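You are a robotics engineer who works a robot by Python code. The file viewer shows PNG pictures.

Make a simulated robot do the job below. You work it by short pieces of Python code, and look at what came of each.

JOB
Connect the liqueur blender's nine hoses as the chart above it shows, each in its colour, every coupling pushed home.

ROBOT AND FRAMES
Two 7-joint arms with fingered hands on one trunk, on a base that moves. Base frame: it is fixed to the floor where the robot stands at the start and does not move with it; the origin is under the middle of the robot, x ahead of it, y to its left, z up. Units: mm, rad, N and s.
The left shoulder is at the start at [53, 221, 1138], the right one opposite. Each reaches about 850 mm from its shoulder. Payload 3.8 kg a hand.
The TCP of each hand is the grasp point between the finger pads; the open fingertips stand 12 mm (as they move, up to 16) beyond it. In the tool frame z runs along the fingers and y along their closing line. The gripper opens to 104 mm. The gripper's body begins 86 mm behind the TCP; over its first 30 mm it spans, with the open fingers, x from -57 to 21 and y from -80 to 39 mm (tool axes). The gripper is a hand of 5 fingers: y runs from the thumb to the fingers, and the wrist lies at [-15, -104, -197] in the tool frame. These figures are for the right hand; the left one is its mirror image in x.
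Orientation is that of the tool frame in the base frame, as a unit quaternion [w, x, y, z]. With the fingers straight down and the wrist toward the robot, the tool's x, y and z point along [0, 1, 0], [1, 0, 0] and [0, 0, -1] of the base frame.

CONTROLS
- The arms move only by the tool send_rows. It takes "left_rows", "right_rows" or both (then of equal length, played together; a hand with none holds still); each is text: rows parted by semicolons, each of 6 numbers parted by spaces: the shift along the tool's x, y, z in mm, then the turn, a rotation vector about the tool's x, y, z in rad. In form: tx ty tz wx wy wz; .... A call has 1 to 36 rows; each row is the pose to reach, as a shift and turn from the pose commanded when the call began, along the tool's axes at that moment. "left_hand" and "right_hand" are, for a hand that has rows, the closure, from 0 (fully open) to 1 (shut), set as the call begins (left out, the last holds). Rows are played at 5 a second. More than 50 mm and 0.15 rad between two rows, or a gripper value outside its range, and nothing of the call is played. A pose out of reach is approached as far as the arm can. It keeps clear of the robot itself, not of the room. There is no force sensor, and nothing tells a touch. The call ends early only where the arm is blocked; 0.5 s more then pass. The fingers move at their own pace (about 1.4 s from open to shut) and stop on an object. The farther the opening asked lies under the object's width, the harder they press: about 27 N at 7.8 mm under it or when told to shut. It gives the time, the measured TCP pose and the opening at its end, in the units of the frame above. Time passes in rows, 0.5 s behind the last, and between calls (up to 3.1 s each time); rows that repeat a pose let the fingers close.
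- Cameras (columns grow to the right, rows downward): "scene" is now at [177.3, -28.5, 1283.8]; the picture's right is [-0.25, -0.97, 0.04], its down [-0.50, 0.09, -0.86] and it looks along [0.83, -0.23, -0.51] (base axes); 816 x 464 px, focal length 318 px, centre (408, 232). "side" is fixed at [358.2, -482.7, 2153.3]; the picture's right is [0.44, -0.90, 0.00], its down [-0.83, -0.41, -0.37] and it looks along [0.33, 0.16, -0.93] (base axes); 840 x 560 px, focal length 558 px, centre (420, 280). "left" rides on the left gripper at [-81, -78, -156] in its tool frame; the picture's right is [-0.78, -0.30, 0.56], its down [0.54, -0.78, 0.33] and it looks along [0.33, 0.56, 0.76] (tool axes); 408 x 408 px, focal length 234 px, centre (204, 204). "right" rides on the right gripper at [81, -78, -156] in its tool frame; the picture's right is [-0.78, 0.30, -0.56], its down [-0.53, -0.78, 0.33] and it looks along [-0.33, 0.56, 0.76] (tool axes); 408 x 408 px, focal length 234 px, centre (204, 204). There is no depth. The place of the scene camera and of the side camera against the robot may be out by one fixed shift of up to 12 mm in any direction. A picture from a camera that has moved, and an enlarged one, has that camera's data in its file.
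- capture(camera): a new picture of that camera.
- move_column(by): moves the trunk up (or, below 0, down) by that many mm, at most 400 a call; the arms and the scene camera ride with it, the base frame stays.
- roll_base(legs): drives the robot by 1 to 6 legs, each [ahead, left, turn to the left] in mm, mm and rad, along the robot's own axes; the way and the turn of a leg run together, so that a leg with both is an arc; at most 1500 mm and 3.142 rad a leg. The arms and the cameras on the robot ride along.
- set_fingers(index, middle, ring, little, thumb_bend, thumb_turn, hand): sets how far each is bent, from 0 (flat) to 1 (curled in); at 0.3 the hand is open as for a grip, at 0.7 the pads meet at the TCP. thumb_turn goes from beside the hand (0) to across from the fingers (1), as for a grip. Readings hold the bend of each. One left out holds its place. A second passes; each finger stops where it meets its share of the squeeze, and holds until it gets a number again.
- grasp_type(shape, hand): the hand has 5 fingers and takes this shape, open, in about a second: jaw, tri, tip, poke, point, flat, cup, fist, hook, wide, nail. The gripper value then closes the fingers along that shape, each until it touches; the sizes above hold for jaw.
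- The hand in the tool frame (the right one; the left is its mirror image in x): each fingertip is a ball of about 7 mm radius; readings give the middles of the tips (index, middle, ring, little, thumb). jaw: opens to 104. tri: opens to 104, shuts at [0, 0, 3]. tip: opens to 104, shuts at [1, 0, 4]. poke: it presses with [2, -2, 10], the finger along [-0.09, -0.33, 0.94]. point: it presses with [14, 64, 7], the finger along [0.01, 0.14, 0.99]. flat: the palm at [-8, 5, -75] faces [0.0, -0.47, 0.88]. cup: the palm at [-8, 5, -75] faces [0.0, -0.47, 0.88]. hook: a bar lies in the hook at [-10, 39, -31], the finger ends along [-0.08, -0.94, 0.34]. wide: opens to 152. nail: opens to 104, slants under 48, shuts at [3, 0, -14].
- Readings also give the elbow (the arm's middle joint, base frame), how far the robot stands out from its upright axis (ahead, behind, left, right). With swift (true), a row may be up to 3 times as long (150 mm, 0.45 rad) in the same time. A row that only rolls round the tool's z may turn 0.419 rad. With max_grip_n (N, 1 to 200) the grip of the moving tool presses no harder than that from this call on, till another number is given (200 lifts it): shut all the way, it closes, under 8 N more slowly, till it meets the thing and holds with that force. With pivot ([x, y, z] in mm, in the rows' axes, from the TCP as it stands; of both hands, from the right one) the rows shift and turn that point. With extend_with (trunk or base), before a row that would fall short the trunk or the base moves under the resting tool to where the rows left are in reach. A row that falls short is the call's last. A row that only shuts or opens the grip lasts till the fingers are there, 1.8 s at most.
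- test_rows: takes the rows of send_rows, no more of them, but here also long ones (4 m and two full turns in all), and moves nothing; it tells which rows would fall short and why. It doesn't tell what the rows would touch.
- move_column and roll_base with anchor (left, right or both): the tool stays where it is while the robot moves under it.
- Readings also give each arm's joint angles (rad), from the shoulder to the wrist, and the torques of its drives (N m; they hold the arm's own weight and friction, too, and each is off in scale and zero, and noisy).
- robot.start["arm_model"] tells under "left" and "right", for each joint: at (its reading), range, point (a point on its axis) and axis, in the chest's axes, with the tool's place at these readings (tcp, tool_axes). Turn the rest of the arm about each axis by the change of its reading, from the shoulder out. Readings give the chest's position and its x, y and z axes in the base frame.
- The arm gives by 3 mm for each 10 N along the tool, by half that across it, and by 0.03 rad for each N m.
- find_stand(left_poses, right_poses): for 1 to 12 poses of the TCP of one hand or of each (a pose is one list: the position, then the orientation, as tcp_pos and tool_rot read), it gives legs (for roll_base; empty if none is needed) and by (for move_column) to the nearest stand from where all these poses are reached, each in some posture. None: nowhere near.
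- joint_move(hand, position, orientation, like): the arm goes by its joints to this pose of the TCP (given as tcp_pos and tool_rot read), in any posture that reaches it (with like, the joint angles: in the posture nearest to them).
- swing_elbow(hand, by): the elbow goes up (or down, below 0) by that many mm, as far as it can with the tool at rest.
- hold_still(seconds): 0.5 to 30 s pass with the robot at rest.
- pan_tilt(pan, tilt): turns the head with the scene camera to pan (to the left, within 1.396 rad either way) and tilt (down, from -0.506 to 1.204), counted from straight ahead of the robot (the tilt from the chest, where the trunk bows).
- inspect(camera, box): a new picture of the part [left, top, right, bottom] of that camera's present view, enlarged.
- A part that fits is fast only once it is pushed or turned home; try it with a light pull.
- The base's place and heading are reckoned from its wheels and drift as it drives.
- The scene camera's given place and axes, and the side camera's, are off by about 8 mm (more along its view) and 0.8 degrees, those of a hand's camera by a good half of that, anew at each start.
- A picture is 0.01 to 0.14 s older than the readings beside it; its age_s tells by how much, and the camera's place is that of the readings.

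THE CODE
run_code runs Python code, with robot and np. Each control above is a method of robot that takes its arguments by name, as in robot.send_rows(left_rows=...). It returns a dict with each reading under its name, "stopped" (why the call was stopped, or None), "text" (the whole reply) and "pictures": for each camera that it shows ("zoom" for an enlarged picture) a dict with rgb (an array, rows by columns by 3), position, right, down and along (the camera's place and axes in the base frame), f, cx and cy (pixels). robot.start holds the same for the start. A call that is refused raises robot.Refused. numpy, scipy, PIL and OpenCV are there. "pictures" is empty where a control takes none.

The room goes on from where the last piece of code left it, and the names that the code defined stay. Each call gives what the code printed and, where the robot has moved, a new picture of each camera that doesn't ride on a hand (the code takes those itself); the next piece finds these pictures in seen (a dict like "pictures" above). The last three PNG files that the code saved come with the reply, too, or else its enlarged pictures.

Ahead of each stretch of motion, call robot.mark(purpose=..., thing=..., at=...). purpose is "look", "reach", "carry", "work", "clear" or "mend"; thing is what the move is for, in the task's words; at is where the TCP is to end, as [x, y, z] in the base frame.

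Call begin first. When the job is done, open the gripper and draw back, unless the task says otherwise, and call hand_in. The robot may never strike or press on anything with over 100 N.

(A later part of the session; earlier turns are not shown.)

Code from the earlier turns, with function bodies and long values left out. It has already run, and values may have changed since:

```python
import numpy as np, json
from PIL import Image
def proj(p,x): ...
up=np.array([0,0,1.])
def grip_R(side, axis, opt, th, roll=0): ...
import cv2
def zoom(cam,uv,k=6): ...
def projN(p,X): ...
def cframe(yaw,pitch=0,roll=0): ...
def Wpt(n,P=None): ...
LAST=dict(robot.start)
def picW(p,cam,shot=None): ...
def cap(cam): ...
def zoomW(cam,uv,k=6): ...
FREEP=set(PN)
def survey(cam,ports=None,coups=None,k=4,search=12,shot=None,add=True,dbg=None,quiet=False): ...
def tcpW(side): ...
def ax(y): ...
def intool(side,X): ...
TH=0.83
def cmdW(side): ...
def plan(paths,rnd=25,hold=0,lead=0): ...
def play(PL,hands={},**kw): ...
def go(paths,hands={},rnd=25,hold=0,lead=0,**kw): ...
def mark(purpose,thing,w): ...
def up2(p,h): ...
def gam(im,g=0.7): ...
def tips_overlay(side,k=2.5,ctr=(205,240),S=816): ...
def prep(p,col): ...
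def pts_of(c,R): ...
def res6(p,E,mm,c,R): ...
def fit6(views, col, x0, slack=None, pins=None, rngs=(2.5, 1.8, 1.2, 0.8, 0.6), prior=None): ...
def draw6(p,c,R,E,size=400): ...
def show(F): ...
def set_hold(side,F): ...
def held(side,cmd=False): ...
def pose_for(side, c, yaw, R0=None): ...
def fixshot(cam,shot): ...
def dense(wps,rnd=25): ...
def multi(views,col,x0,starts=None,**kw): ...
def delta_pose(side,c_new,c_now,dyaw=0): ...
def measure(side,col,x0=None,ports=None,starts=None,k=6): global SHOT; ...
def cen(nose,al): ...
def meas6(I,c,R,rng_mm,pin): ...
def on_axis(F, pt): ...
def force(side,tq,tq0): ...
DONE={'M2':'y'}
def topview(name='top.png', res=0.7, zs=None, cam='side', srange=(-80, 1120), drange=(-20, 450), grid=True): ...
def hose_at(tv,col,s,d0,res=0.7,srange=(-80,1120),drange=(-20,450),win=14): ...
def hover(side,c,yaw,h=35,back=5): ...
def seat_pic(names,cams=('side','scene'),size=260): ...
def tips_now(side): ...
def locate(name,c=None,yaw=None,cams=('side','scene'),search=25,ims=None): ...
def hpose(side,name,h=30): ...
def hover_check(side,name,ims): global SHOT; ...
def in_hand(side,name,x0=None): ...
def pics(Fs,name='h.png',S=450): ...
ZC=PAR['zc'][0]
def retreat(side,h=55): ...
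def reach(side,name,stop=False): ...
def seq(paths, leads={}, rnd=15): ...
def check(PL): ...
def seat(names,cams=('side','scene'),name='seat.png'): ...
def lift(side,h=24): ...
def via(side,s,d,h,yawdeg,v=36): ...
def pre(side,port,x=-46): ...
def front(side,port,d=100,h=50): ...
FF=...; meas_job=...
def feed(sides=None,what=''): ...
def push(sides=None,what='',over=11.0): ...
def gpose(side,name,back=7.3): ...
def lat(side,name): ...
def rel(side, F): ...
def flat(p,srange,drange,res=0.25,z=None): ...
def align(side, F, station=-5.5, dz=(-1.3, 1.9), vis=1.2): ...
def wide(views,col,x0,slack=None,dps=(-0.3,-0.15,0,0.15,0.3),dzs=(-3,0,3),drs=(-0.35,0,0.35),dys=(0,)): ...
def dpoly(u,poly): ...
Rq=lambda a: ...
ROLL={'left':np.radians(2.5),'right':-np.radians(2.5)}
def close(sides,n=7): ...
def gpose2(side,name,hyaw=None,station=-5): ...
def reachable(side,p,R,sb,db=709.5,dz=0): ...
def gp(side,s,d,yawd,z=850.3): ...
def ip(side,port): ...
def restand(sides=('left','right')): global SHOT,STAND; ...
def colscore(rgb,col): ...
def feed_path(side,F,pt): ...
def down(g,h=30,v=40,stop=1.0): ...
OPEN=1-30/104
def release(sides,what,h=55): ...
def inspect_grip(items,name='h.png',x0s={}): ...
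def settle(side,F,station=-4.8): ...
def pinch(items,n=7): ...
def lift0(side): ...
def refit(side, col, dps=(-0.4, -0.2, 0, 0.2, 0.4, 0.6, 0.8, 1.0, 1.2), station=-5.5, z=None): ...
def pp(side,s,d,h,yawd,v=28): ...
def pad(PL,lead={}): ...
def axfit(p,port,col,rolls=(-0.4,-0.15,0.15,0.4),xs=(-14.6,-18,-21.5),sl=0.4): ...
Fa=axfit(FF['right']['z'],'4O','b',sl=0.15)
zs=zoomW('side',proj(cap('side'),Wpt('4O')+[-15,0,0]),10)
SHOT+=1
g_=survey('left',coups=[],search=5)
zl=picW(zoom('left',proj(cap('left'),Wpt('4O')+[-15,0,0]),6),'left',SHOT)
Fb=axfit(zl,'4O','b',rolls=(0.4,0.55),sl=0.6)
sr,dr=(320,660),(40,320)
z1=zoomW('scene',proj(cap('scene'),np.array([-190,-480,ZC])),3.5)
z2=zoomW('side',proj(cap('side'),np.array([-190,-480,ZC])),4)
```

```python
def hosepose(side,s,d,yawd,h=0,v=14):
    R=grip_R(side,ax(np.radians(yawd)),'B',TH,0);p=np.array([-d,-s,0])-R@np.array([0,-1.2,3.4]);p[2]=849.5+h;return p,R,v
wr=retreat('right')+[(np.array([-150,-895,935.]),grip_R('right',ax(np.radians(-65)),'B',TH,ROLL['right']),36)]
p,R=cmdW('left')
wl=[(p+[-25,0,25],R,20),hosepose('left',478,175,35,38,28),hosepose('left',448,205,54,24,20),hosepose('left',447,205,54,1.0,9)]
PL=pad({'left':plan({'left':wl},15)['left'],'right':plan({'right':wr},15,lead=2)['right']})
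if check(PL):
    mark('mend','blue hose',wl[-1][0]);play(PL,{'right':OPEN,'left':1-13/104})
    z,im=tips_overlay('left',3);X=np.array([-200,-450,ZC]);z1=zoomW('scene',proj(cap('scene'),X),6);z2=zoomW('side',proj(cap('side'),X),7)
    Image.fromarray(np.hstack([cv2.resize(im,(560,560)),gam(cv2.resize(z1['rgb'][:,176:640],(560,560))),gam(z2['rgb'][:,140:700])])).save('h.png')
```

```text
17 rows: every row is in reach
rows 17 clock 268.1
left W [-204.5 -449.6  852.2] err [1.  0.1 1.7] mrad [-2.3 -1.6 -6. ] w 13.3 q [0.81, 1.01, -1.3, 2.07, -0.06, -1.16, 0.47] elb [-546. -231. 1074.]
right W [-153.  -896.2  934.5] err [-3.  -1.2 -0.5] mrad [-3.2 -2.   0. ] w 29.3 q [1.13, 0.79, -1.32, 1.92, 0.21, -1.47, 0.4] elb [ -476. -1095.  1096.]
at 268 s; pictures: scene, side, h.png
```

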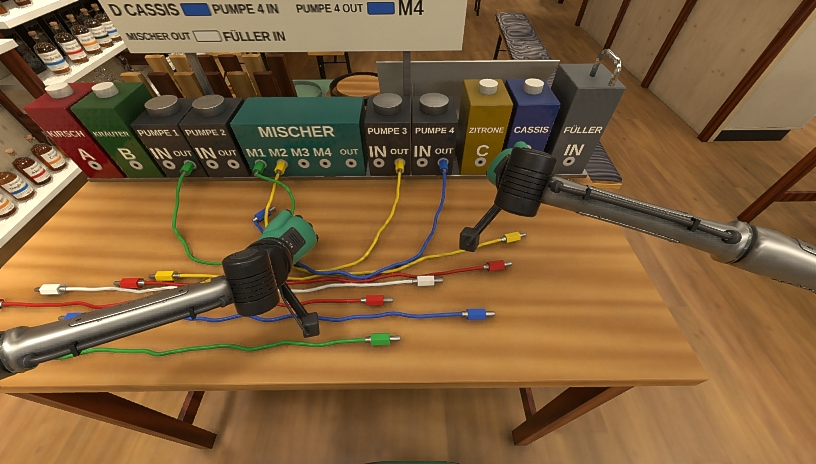

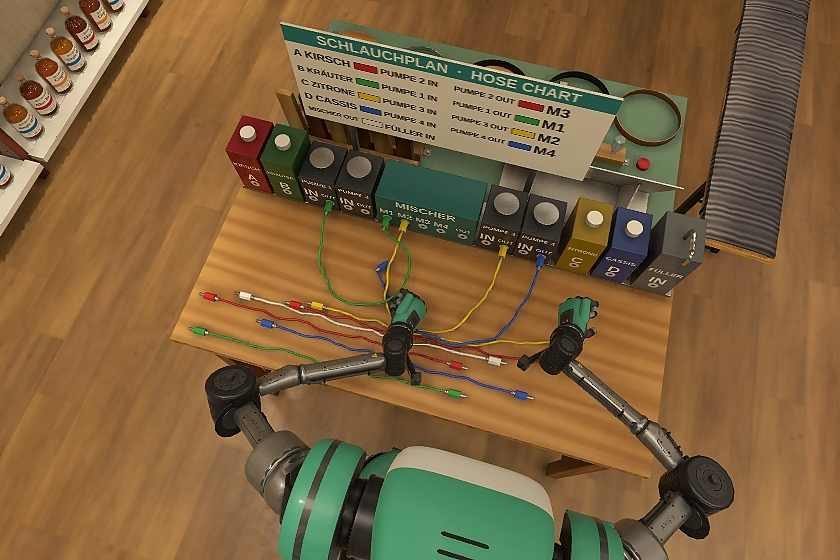

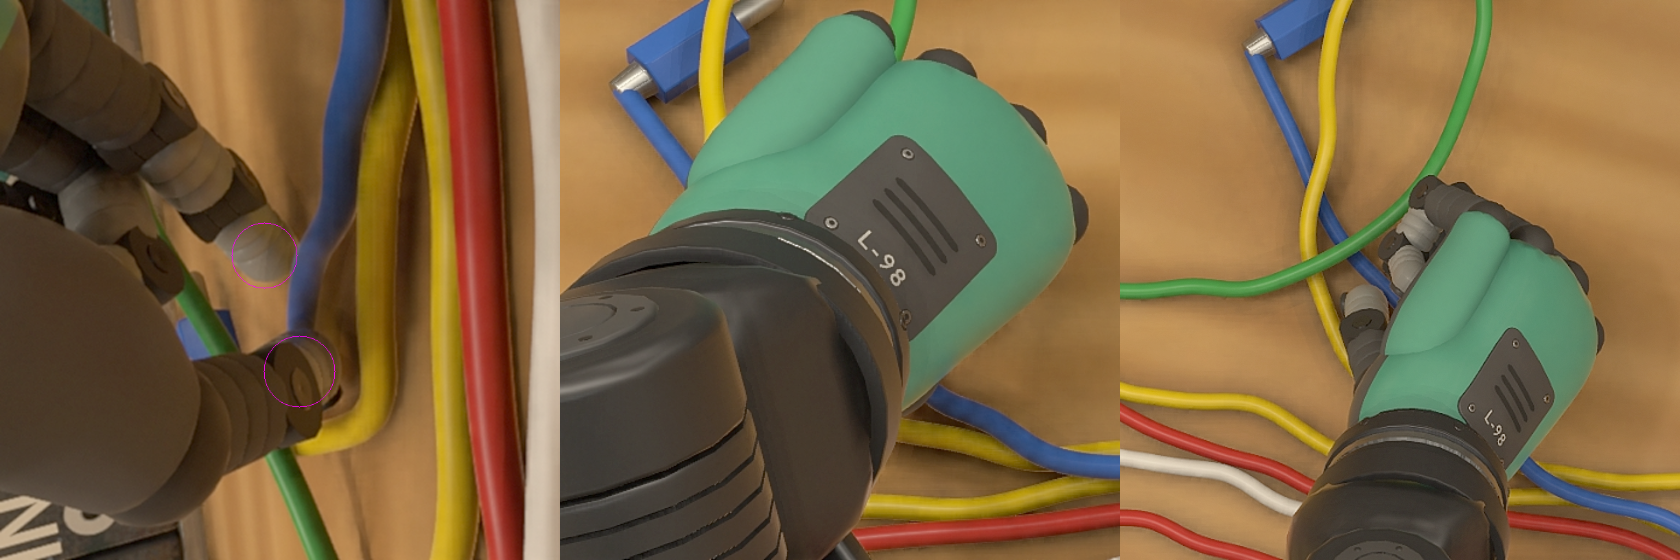

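```python
p,R=cmdW('left');play({'left':[(p-up*2.0,R)]*5},{'left':1.0},max_grip_n=7);print(LAST['left_fingertips'][0],LAST['left_fingertips'][4])
z,im=tips_overlay('left',4);Image.fromarray(im).resize((600,600)).save('h.png')
wl=[hosepose('left',476,152,66,0,15),hosepose('left',540,128,80,0,15),hosepose('left',590,148,72,0,15),hosepose('left',588,203,55,0,15)]
PL=plan({'left':wl},25);check(PL)
```

```text
rows 5 clock 269.5
left W [-205.  -451.7  851.8] err [ 0.5 -1.9  3.3] mrad [-3.6 -6.8  2.7] w 0.1 q [0.81, 1.0, -1.3, 2.07, -0.07, -1.17, 0.48] elb [-546. -233. 1072.]
[-1.6, 7.1, 5.0] [0.4, -10.6, 4.2]
20 rows: every row is in reach
at 269 s; pictures: scene, side, h.png
```

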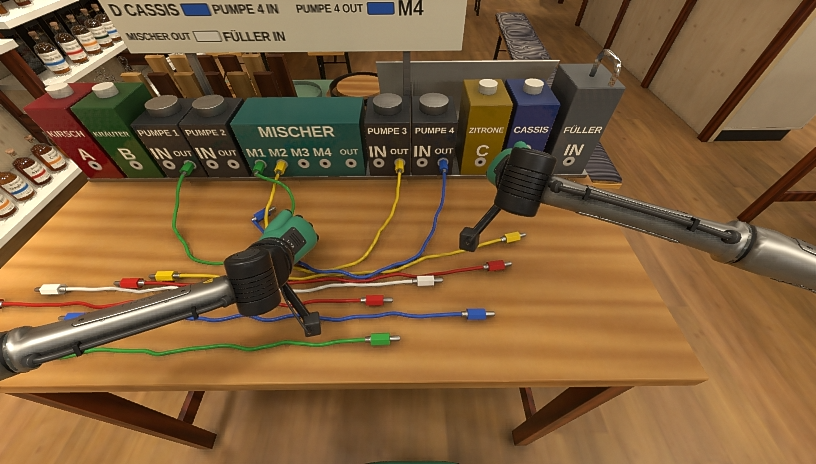

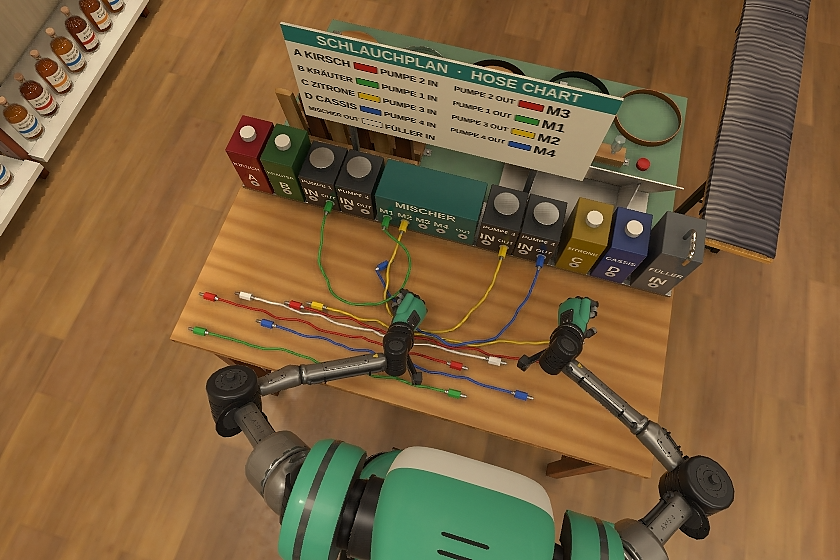

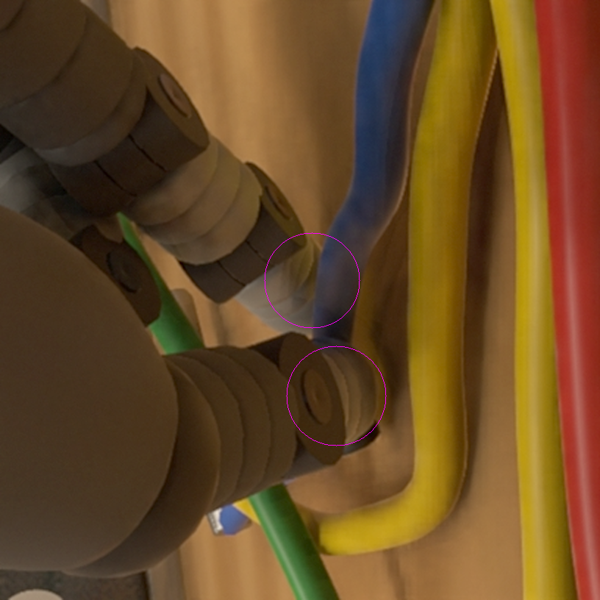

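```python
p,R=cmdW('left')
wl=[(p+up*4,R,5),hosepose('left',476,152,66,3.5,15),hosepose('left',540,128,80,3.5,15),hosepose('left',588,148,72,3.5,15),hosepose('left',586,200,55,3.5,15)]
mark('mend','blue hose',wl[-1][0]);go({'left':wl},rnd=25);print(LAST['left_fingertips'][0],LAST['left_fingertips'][4])
a=topview(srange=(260,860),drange=(-20,380));b=topview(srange=(260,860),drange=(-20,380),cam='scene');Image.fromarray(np.hstack([a,b])).save('top.png')
```

```text
rows 21 clock 274.2
left W [-200.7 -589.4  853.3] err [-0.3 -0.6  0.3] mrad [-2.7 -3.1 -2.3] w 0.1 q [0.89, 0.56, -1.38, 1.9, -0.11, -1.45, 0.46] elb [-480. -332. 1025.]
[-2.6, 6.0, 5.0] [0.4, -10.6, 4.2]
at 274 s; pictures: scene, side, top.png
```

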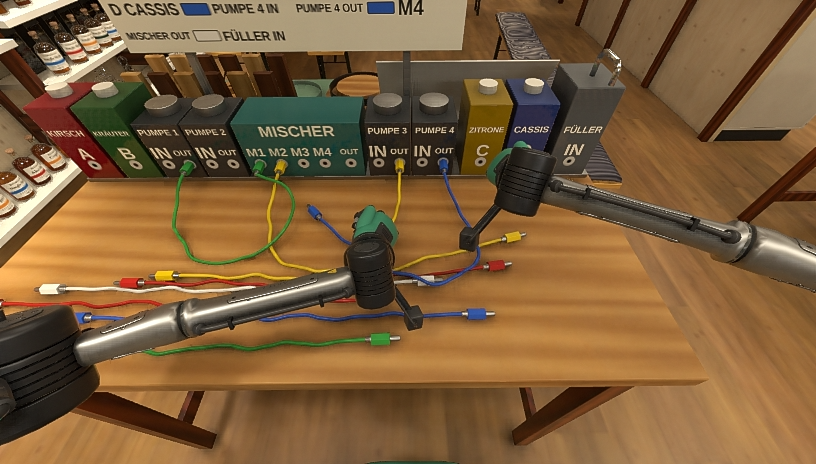

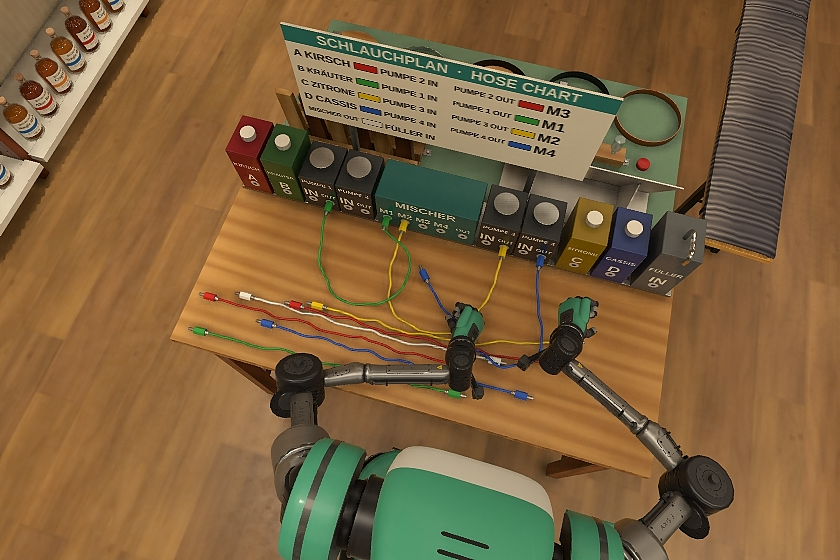

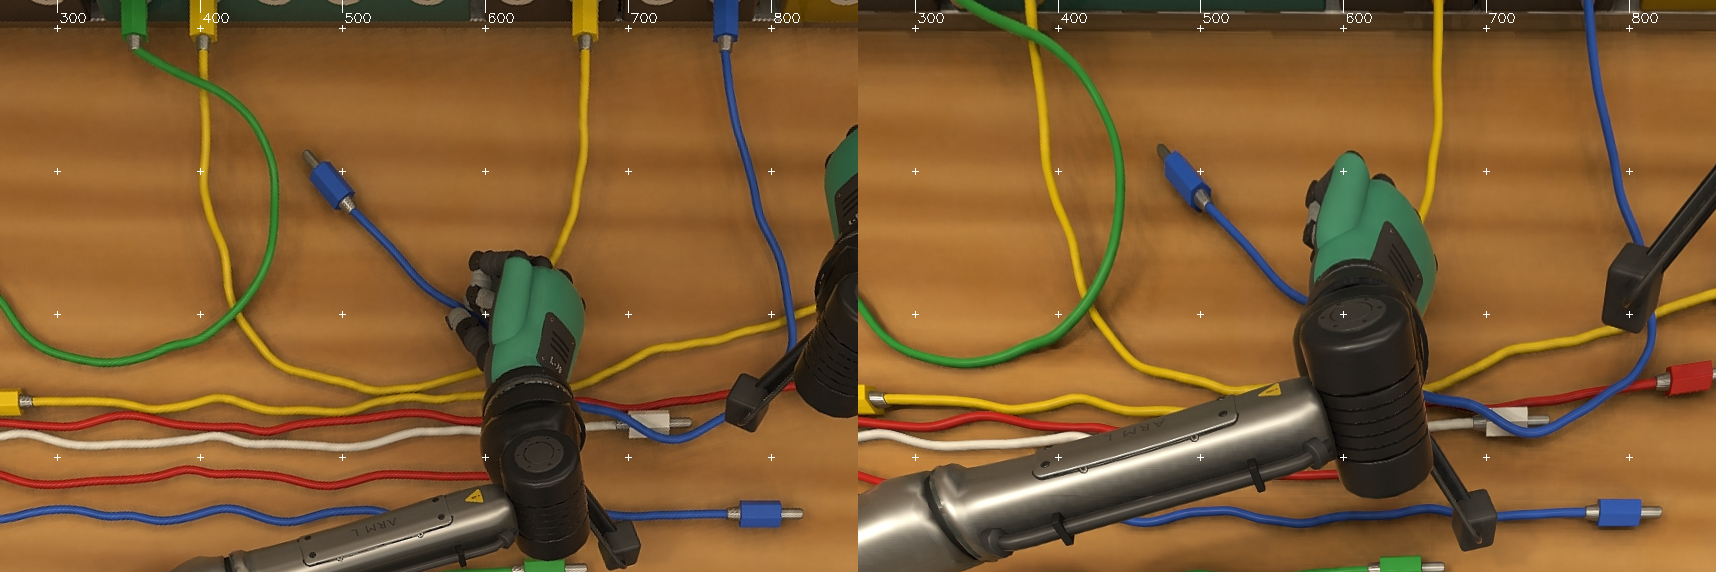

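```python
p,R=cmdW('left')
wl=[(p+up*22,R,12),pp('left',520,140,38,42,28)]
mark('mend','blue hose coupling',wl[-1][0]);go({'left':wl},{'left':OPEN},rnd=12,lead=2)
a=topview(srange=(260,860),drange=(-20,380));b=cap('left');Image.fromarray(np.hstack([a,gam(up2(b,a.shape[0]))])).save('top.png')
```

```text
rows 9 clock 277.3
left W [-141.4 -520.3  889.8] err [-0.1  1.7  0.8] mrad [-1.3 -4.2  0.2] w 29.2 q [1.0, 0.82, -1.31, 1.91, 0.16, -1.07, 0.19] elb [-493. -268. 1073.]
at 277 s; pictures: scene, side, top.png
```

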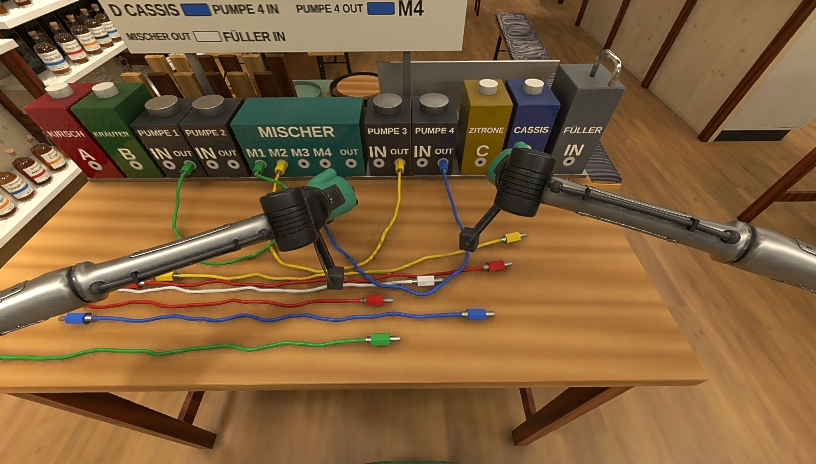

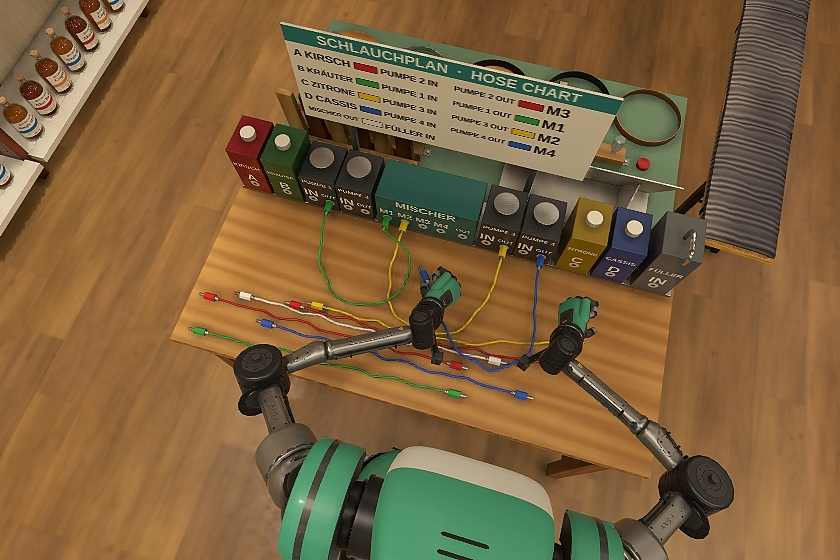

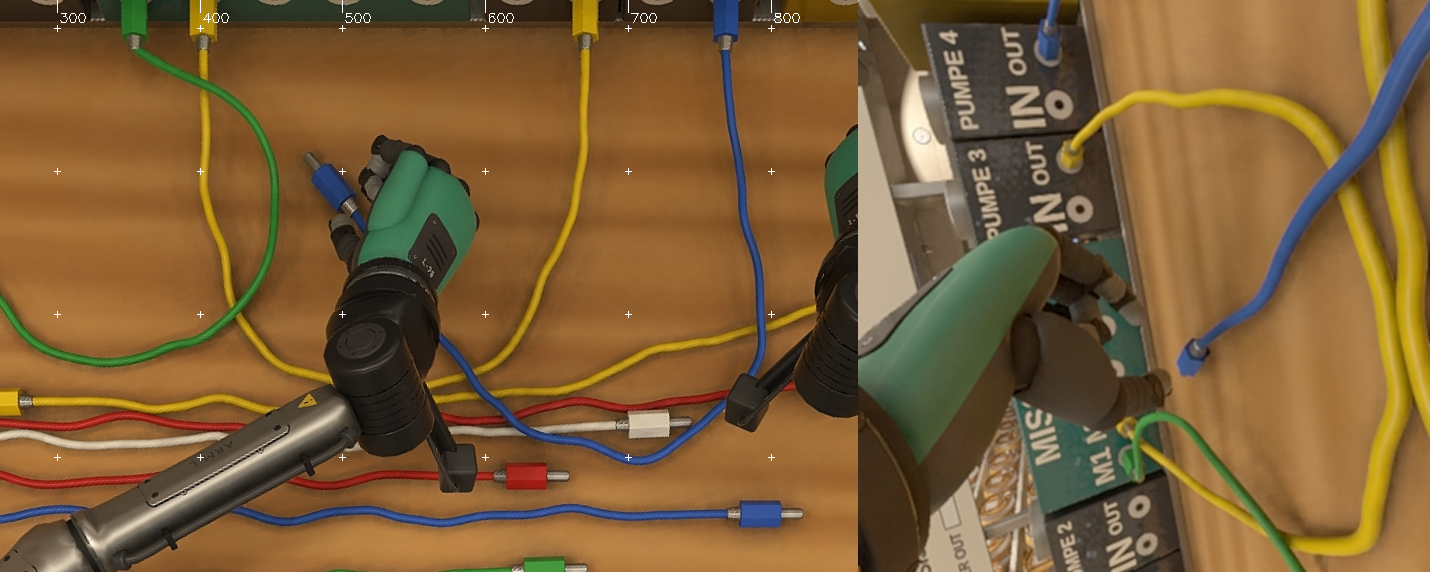

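```python
ims=[];locate('b1L',[-109,-494,ZC],np.radians(36),cams=('side',),ims=ims)
gL=gpose2('left','b1L');mark('reach','blue hose coupling',gL[0]);go({'left':down(gL,24,25)},rnd=12)
IT={'left':'b1L'};inspect_grip(IT)
```

```text
b1L side [-112.6 -493.9  848.9] 40.4 [178]
rows 5 clock 278.6
left W [-118.2 -498.8  850.8] err [-0.3  0.3 -0.5] mrad [-0.3 -2.9  1.9] w 29.2 q [0.96, 0.82, -1.31, 1.76, 0.13, -0.9, 0.17] elb [-499. -271. 1068.]
c [-114.1 -493.2  848. ] ypr [40.  0. -3.] sd [0.7 0.2 0.2] [0.3 0.2 0.5] shift [] good [100]
   in tool [ 2.4 -1.5  6.9]
left index [ -3.3 -22.7  -0.5] thumb [-4.5 21.4  1.2] roll vs line -5
at 279 s; pictures: scene, side, h.png
```

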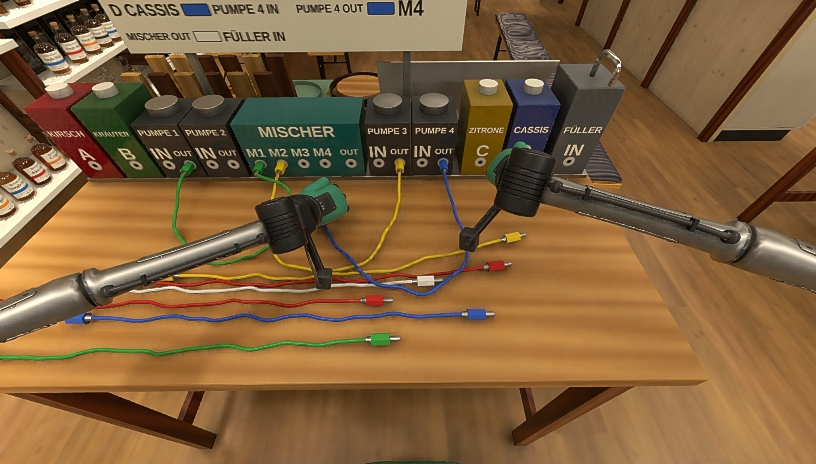

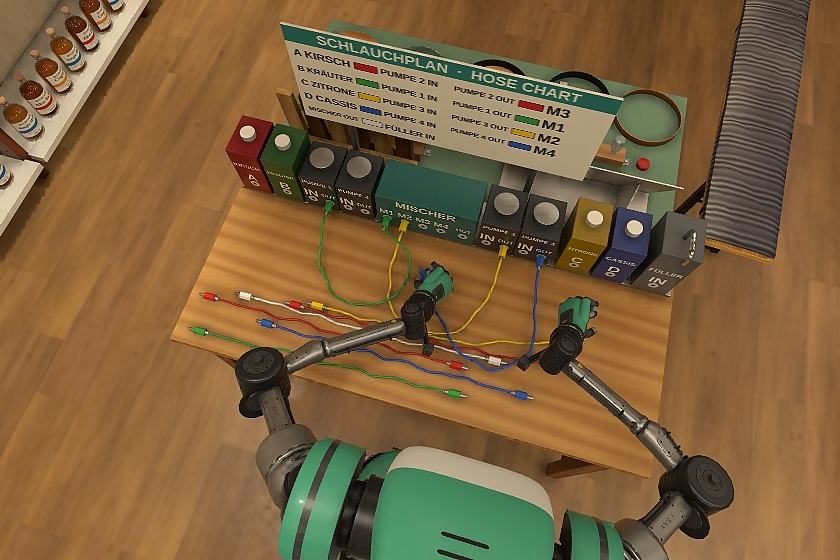

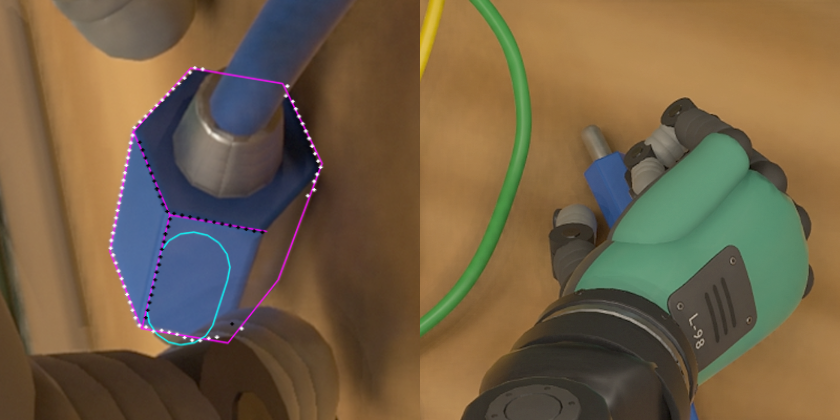

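```python
pinch(IT)
```

```text
left trim [-1.1 -0.1 -1.3]
rows 7 clock 280.4
left W [-118.7 -499.3  851.5] err [ 0.3 -0.   1.5] mrad [-0.3 -2.9  1.9] w 13.8 q [0.96, 0.82, -1.31, 1.77, 0.13, -0.9, 0.18] elb [-499. -271. 1068.]
left [-0.7, 12.7, 4.3] [-0.7, -14.5, 1.3]
c [-112.  -494.4  849.5] ypr [ 43.5  -1.  -11.4] sd [2.8 0.7 1.2] [2.1 2.2 1.1] shift [] good [35]
   in tool [4.1 0.7 7.4]
left index [ -6.1 -11.6  -2.1] thumb [-7.  15.5  1.1] roll vs line -18
at 280 s; pictures: scene, side, h.png
```

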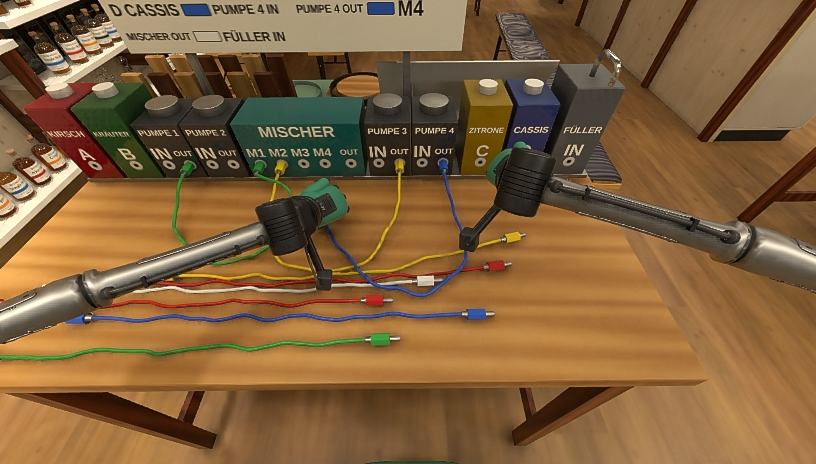

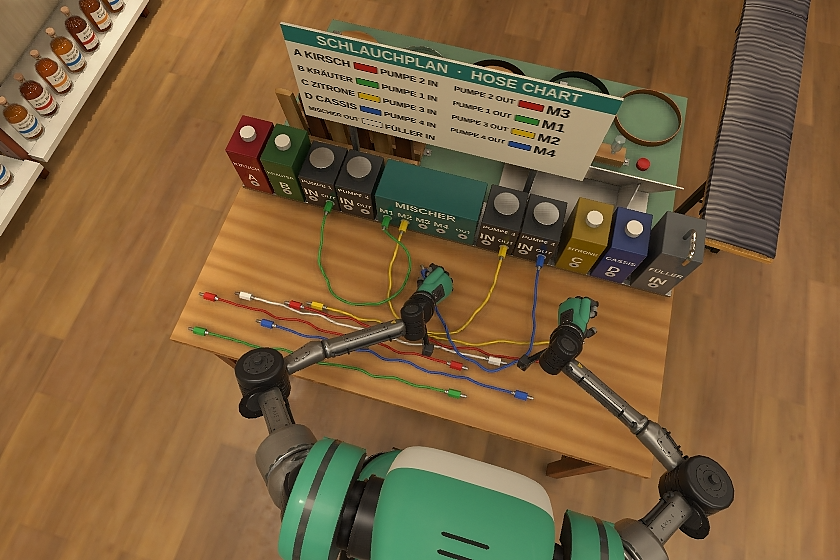

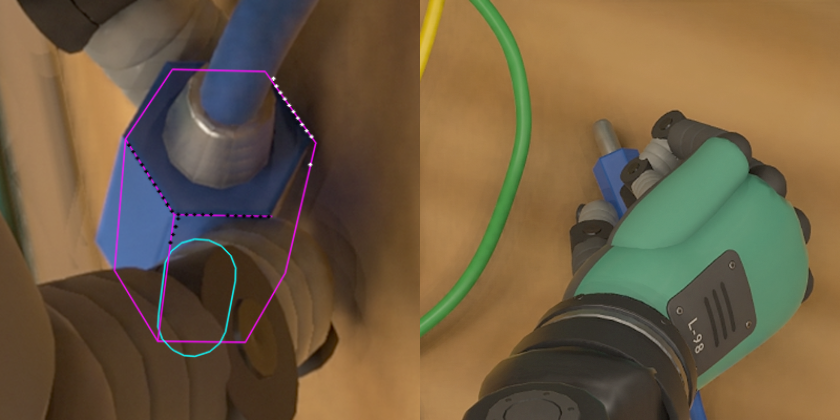

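```python
F=refit('left','b',dps=(-0.1,0,0.1,0.2,0.3));print(intool('left',F['c']))
JOB={'left':('M4','b')}
if F['good'][0]>50:
    w=[lift0('left'),via('left',500,88,28,18,14),pre('left','M4')]
    mark('carry','blue hose coupling',w[-1][0]);go({'left':w},rnd=12);print(LAST['left_fingertips'][0],LAST['left_fingertips'][4])
    F=refit('left','b',dps=(-0.2,0,0.2,0.4,0.6));meas_job({'left':F['x']})
```

```text
c [-110.2 -496.2  850.1] ypr [ 35.8   0.8 -15. ] sd [0.7 0.2 0.2] [0.4 0.2 0.6] shift [] good [78]
left index [-5.  -9.8 -2.4] thumb [-9.4 17.   0.8] roll vs line -22
[4.7 3.3 7.1]
rows 15 clock 283.9
left W [ -54.1 -501.3  892. ] err [0.6 0.1 0.8] mrad [ 0.1 -0.9  1. ] w 11.5 q [1.46, 0.86, -1.76, 1.45, 1.71, -0.26, -1.37] elb [-465. -261. 1152.]
[0.3, 12.6, 5.3] [-0.5, -15.1, 3.1]
c [ -43.2 -503.6  890.6] ypr [ -1.5   8.7 -17.7] sd [1.2 0.5 0.3] [0.9 0.5 0.7] shift [] good [42]
left index [-5.8 -9.9 -1.6] thumb [-10.6  17.3   1.2] roll vs line -24
left ['M3', '3I', 'C', 'D', 'F'] [-0.2 -0.1  0.7 -1.1  0.1  0.9] c [ -42.2 -506.5  891.3] ypr [-12.7  12.4 -21.9] sd [1.1 0.4 0.3] [0.3 0.4 0.7] shift [] good [57]
   in tool [7.4 6.1 8.7]
   M4 centre-port [-42.2  -2.5   0.6] nose [-17.4  -8.1   6.2] on axis [-46.1  -1.2   1.6]
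at 284 s; pictures: scene, side, h.png
```

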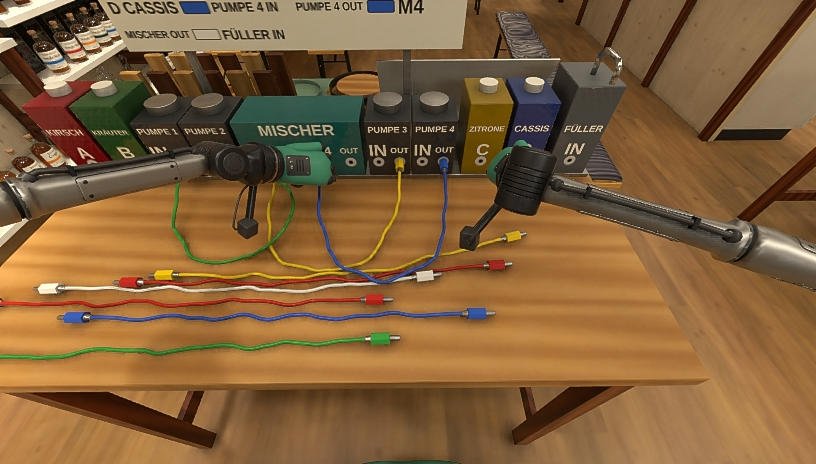

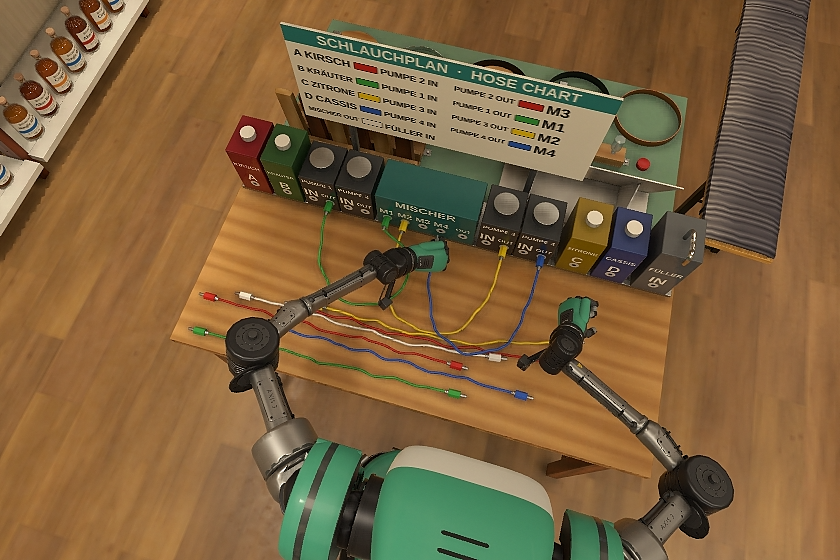

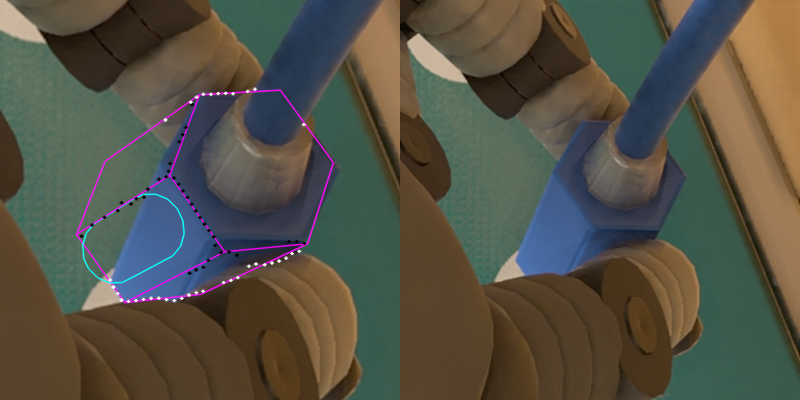

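```python
_colscore3=colscore
def colscore(rgb,col):
    sc=_colscore3(rgb,col)
    if col=='b':
        x=rgb.astype('f4');sc=sc*np.clip(((x[...,2]+1)/(x[...,1]+2)-0.92)/0.18,0,1)
    return sc
MID={'left':0.3,'right':1.0}
def tie(side,F):
    # slide the fit along the camera's ray toward where the tips stand evenly on both sides
    t,R=tcpW(side);m=np.mean([t+R@np.array(LAST[side+'_fingertips'][i]) for i in(0,4)],0);Q=cframe(*F['x'][3:5]);d=F['c']-F['z']['position'];d/=np.linalg.norm(d)
    e=(m-F['c'])@Q[:,1]-MID[side];k=d@Q[:,1];s=np.clip(0.7*e/k,-7,7);F['c']=F['c']+s*d;F['x']=np.r_[F['c'],F['x'][3:]];return F
def measure(side,col,x0=None,ports=None,starts=None,k=6,dps=None):
    global SHOT
    SHOT+=1;g=survey(side,ports=ports,coups=[],search=5,quiet=True)
    if g: fixshot(side,SHOT)
    z=picW(zoom(side,(204,246),k),side,SHOT);t,R=tcpW(side);m=np.mean([t+R@np.array(LAST[side+'_fingertips'][i]) for i in(0,4)],0)+up*0.6
    a=np.cross(R[:,1],up);a*=np.sign(a@R[:,2]);yaw=np.arctan2(a[1],a[0]);out=[];sg=-1 if side=='left' else 1
    X=[np.r_[m+st*cframe(yaw,dp)[:,0],yaw,dp,sg*dr] for dp in dps or (-0.15,0,0.15,0.3,0.5) for dr in(0.15,0.4) for st in(2.5,6)]+([] if x0 is None else [np.array(x0)])
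    for x in X:
        try: out.append(fit6([z],col,x,rngs=(2.5,1.6,0.9),prior=np.array([4,4,4,.12,.3,.6])))
        except Exception: pass
    F=max(out,key=lambda F:sum(F['good']));F=fit6([z],col,F['x'],rngs=(1.5,1.0,0.6));F['z']=z;F['ports']=list(g)
    print(side,len(g),end=' ');show(F);c0=F['c'].copy();tie(side,F);print('   tied by',F['c']-c0,end=' ');rel(side,F);return F
meas_job()
```

```text
left 5 c [ -43.3 -503.   890.6] ypr [  1.    7.4 -18.2] sd [0.9 0.3 0.2] [0.3 0.3 0.5] shift [] good [79]
   tied by [-6.2  2.1  1.6] left index [ -0.2 -12.5  -4.1] thumb [-3.9 14.9 -1.5] roll vs line -24
   M4 centre-port [-49.5   3.    1.5] nose [-23.7   3.5   4.9] on axis [-41.7   0.4  -0.5]
at 284 s; pictures: h.png
```

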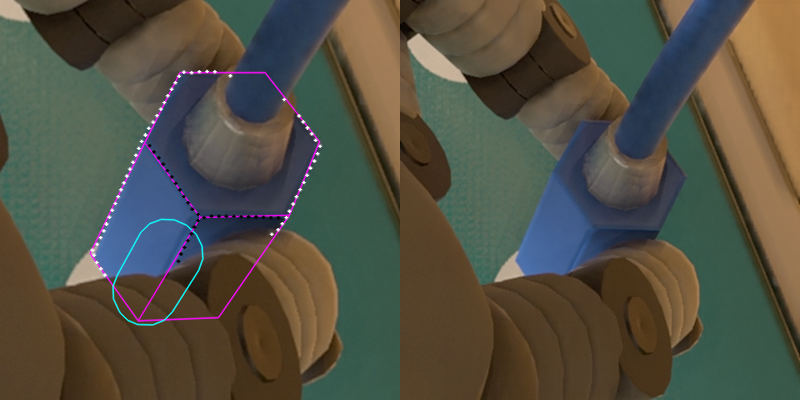

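```python
F=FF['left'];pt=Wpt('M4');sd=zoomW('side',proj(cap('side'),pt+[-25,0,0]),16)
cA=F['c'].copy();cB=np.array([-43.3,-503.,890.6])
im=gam(sd['rgb'].copy())
for c,colr in((cA,(255,0,255)),(cB,(0,255,255))):
    for u in projN(sd,np.array([c+x*F['R'][:,0] for x in(14.2,20,26,30.2)])): cv2.circle(im,(int(u[0]),int(u[1])),3,colr,-1)
u=proj(sd,pt);cv2.circle(im,(int(u[0]),int(u[1])),3,(255,0,0),-1)
Image.fromarray(im).save('h.png')
```

```text
at 284 s; pictures: h.png
```

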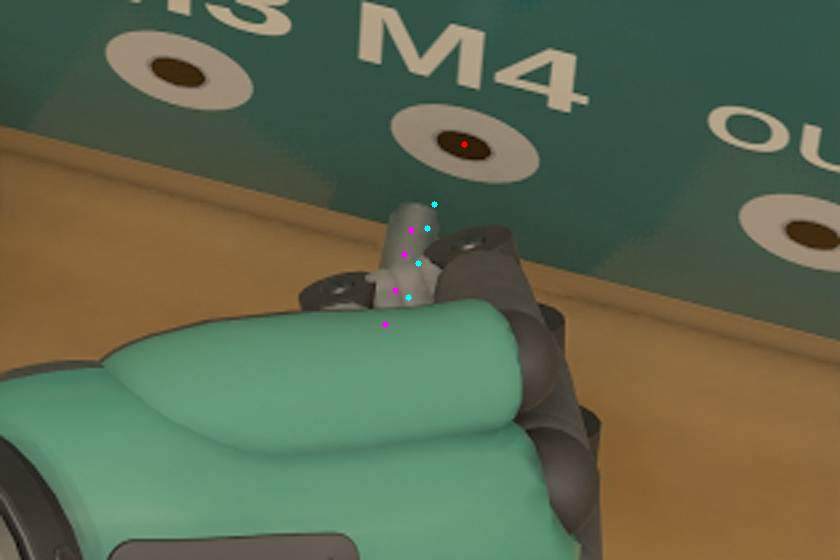

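```python
sd6=zoomW('side',proj(cap('side'),pt+[-25,0,0]),10)
G=multi([F['z'],sd6],'b',np.r_[-44.5,-502.2,890.8,np.radians(4),F['x'][4],F['x'][5]],starts=[(0,0,0),(-0.04,0,0),(0.03,0,0)],slack=[1,0.3],rngs=(1.5,1.0,0.7));G['z']=F['z'];show(G);rel('left',G)
print(G['c']-pt,G['c']+26*G['R'][:,0]-pt)
Image.fromarray(np.hstack([cv2.resize(i,(600,600)) for i in G['ims']])).save('h.png')
```

```text
c [ -45.  -501.9  891.5] ypr [  2.8   9.1 -17.9] sd [0.3 0.1 0.1] [0.4 0.4 0.5] shift [-0.  -0.1] good [75, 22]
left index [ -5.  -11.3  -2.7] thumb [-7.7 16.3 -0.1] roll vs line -23
[-45.    2.1   0.8] [-19.4   3.3   4.9]
at 284 s; pictures: h.png
```

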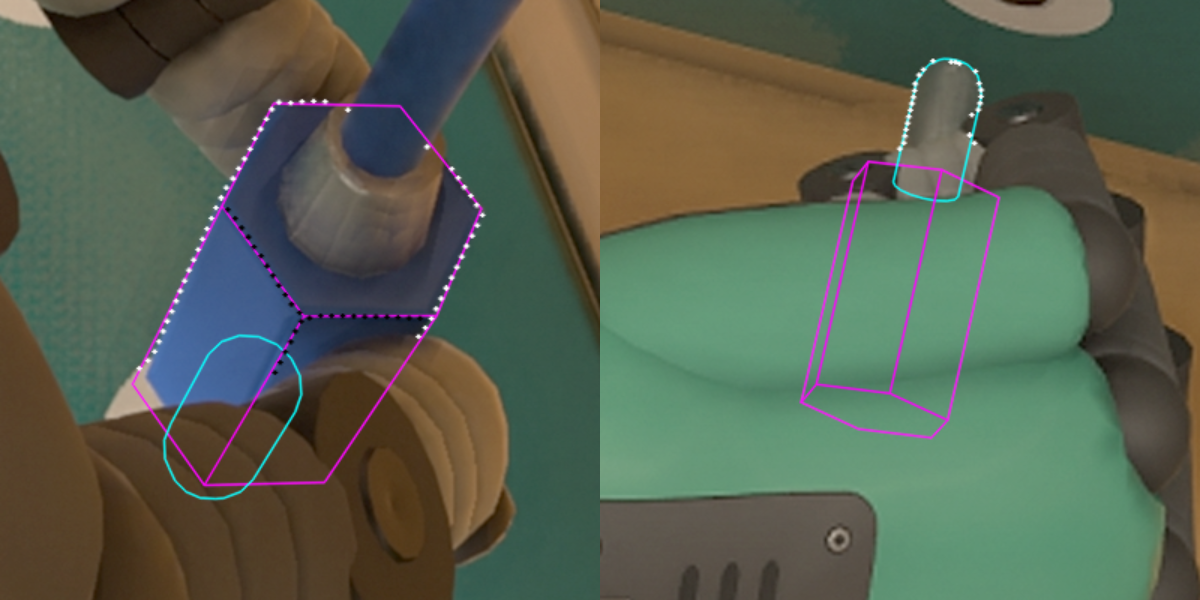

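```python
_measure1=measure
def tie(side,F,w=0.35):
    t,R=tcpW(side);m=np.mean([t+R@np.array(LAST[side+'_fingertips'][i]) for i in(0,4)],0);Q=cframe(*F['x'][3:5]);d=F['c']-F['z']['position'];d/=np.linalg.norm(d)
    e=(m-F['c'])@Q[:,1]-MID[side];k=d@Q[:,1];s=np.clip(w*e/k,-4,4);F['c']=F['c']+s*d;F['x']=np.r_[F['c'],F['x'][3:]];return F
def measure(side,col,x0=None,**kw):
    F=_measure1(side,col,x0,**kw);nose=F['c']+26*F['R'][:,0]
    if nose[0]<-10:
        sd=zoomW('side',proj(cap('side'),nose),10)
        G=multi([F['z'],sd],col,F['x'],starts=[(0,0,0),(-0.05,0,0),(0.05,0,0)],slack=[1,0.3],rngs=(2.0,1.2,0.7))
        print('   with side',end=' ');show(G);Image.fromarray(G['ims'][1]).save('side_%s.png'%side)
        if G['good'][1]>=16 and G['good'][0]>=0.85*F['good'][0] and np.linalg.norm(G['c']-F['c'])<5: G['z']=F['z'];return G
    return F
FF['left']=G;set_hold('left',G)
feed(what='blue hose coupling into M4')
```

```text
rows 6 clock 285.5
left W [ -33.  -503.6  891.4] err [-0.4 -0.6  1. ] mrad [-1.2  2.7  3.8] w 12.5 q [1.36, 0.8, -1.59, 1.31, 1.9, -0.37, -1.67] elb [-455. -278. 1133.]
left [-1.4, 11.7, 4.2] [-1.7, -14.3, 2.9]
left 5 c [ -26.6 -502.8  890.4] ypr [ -0.6   1.2 -19. ] sd [0.6 0.3 0.2] [0.5 0.3 0.7] shift [] good [71]
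   tied by [-0.3  0.1  0.1] left index [ -3.5 -12.4  -3.4] thumb [-5.8 13.4 -1.6] roll vs line -23
   M4 centre-port [-26.9   1.3  -0.2] nose [-0.9  1.   0.3] on axis [-25.    0.5  -0.7]
at 286 s; pictures: scene, side, h.png
```

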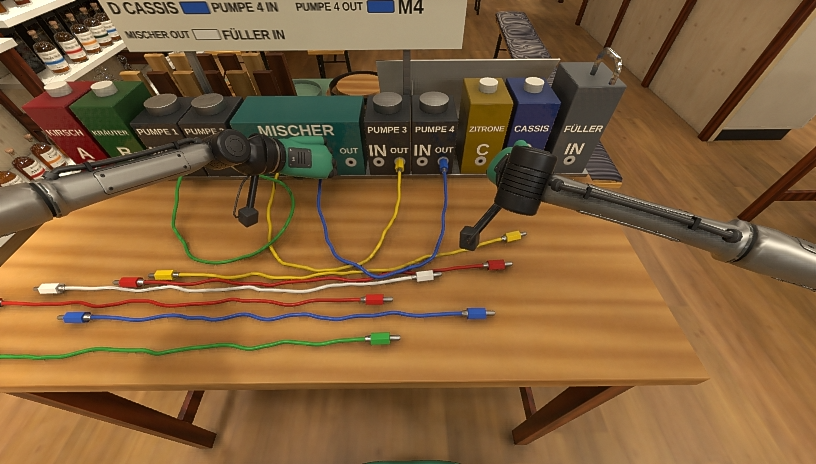

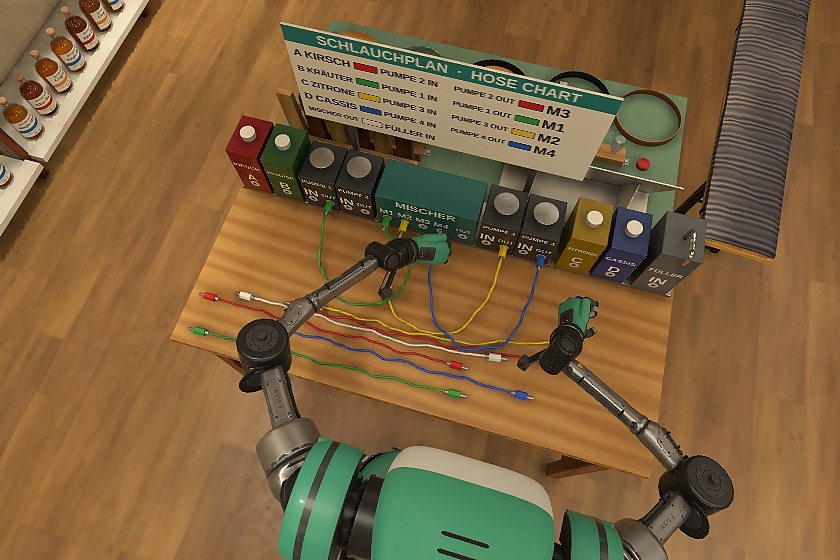

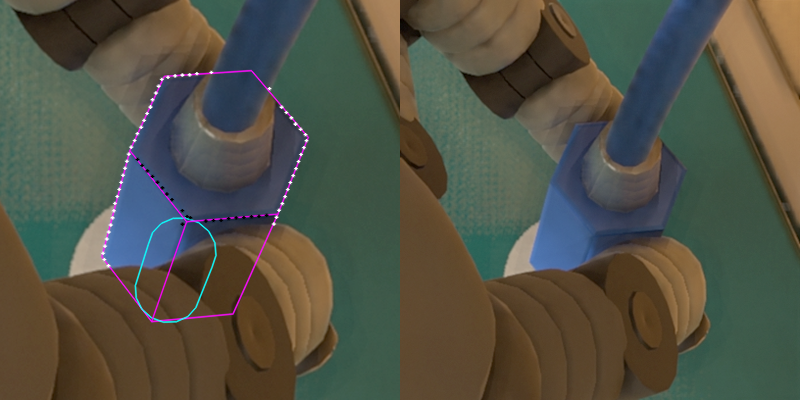

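```python
push(what='blue hose coupling home in M4');Fa=axfit(FF['left']['z'],'M4','b',sl=0.15)
a=topview(res=0.7,srange=(20,960),drange=(100,420));b=topview(res=0.7,srange=(20,960),drange=(100,420),cam='scene')
Image.fromarray(np.vstack([a,b])).save('top.png')
```

```text
rows 7 clock 287.5
left W [ -19.8 -505.1  892.2] err [-10.1  -1.1   1.6] mrad [ 2.   4.5 -7.9] w 9.3 q [1.33, 0.73, -1.52, 1.2, 1.95, -0.43, -1.76] elb [-449. -289. 1126.]
left force [27.4 -4.6 -7.2] [-0.8, 10.8, 3.4] [-4.8, -14.5, 3.2]
rows 2 clock 288.1
left W [ -20.8 -504.6  892.8] err [ 0.5 -0.5  2.2] mrad [ 1.6 -4.5 -3.6] w 8.5 q [1.33, 0.76, -1.54, 1.25, 1.92, -0.4, -1.73] elb [-451. -286. 1130.]
left 5 c [ -15.4 -503.7  890.8] ypr [  2.5   1.6 -29.2] sd [0.9 0.6 0.3] [1.4 0.8 0.9] shift [] good [54]
   tied by [-1.1  0.4  0.3] left index [ -2.6 -11.5  -2. ] thumb [-4.9 13.9 -3.9] roll vs line -25
   M4 centre-port [-16.5   0.6   0.4] nose [9.5 1.8 1.1] on axis [-15.    0.   -0.1]
M4 x [-15.6  -0.   -0.1] sd 0.37127534422903263 [54] roll -29
at 288 s; pictures: scene, side, h.png, top.png
```

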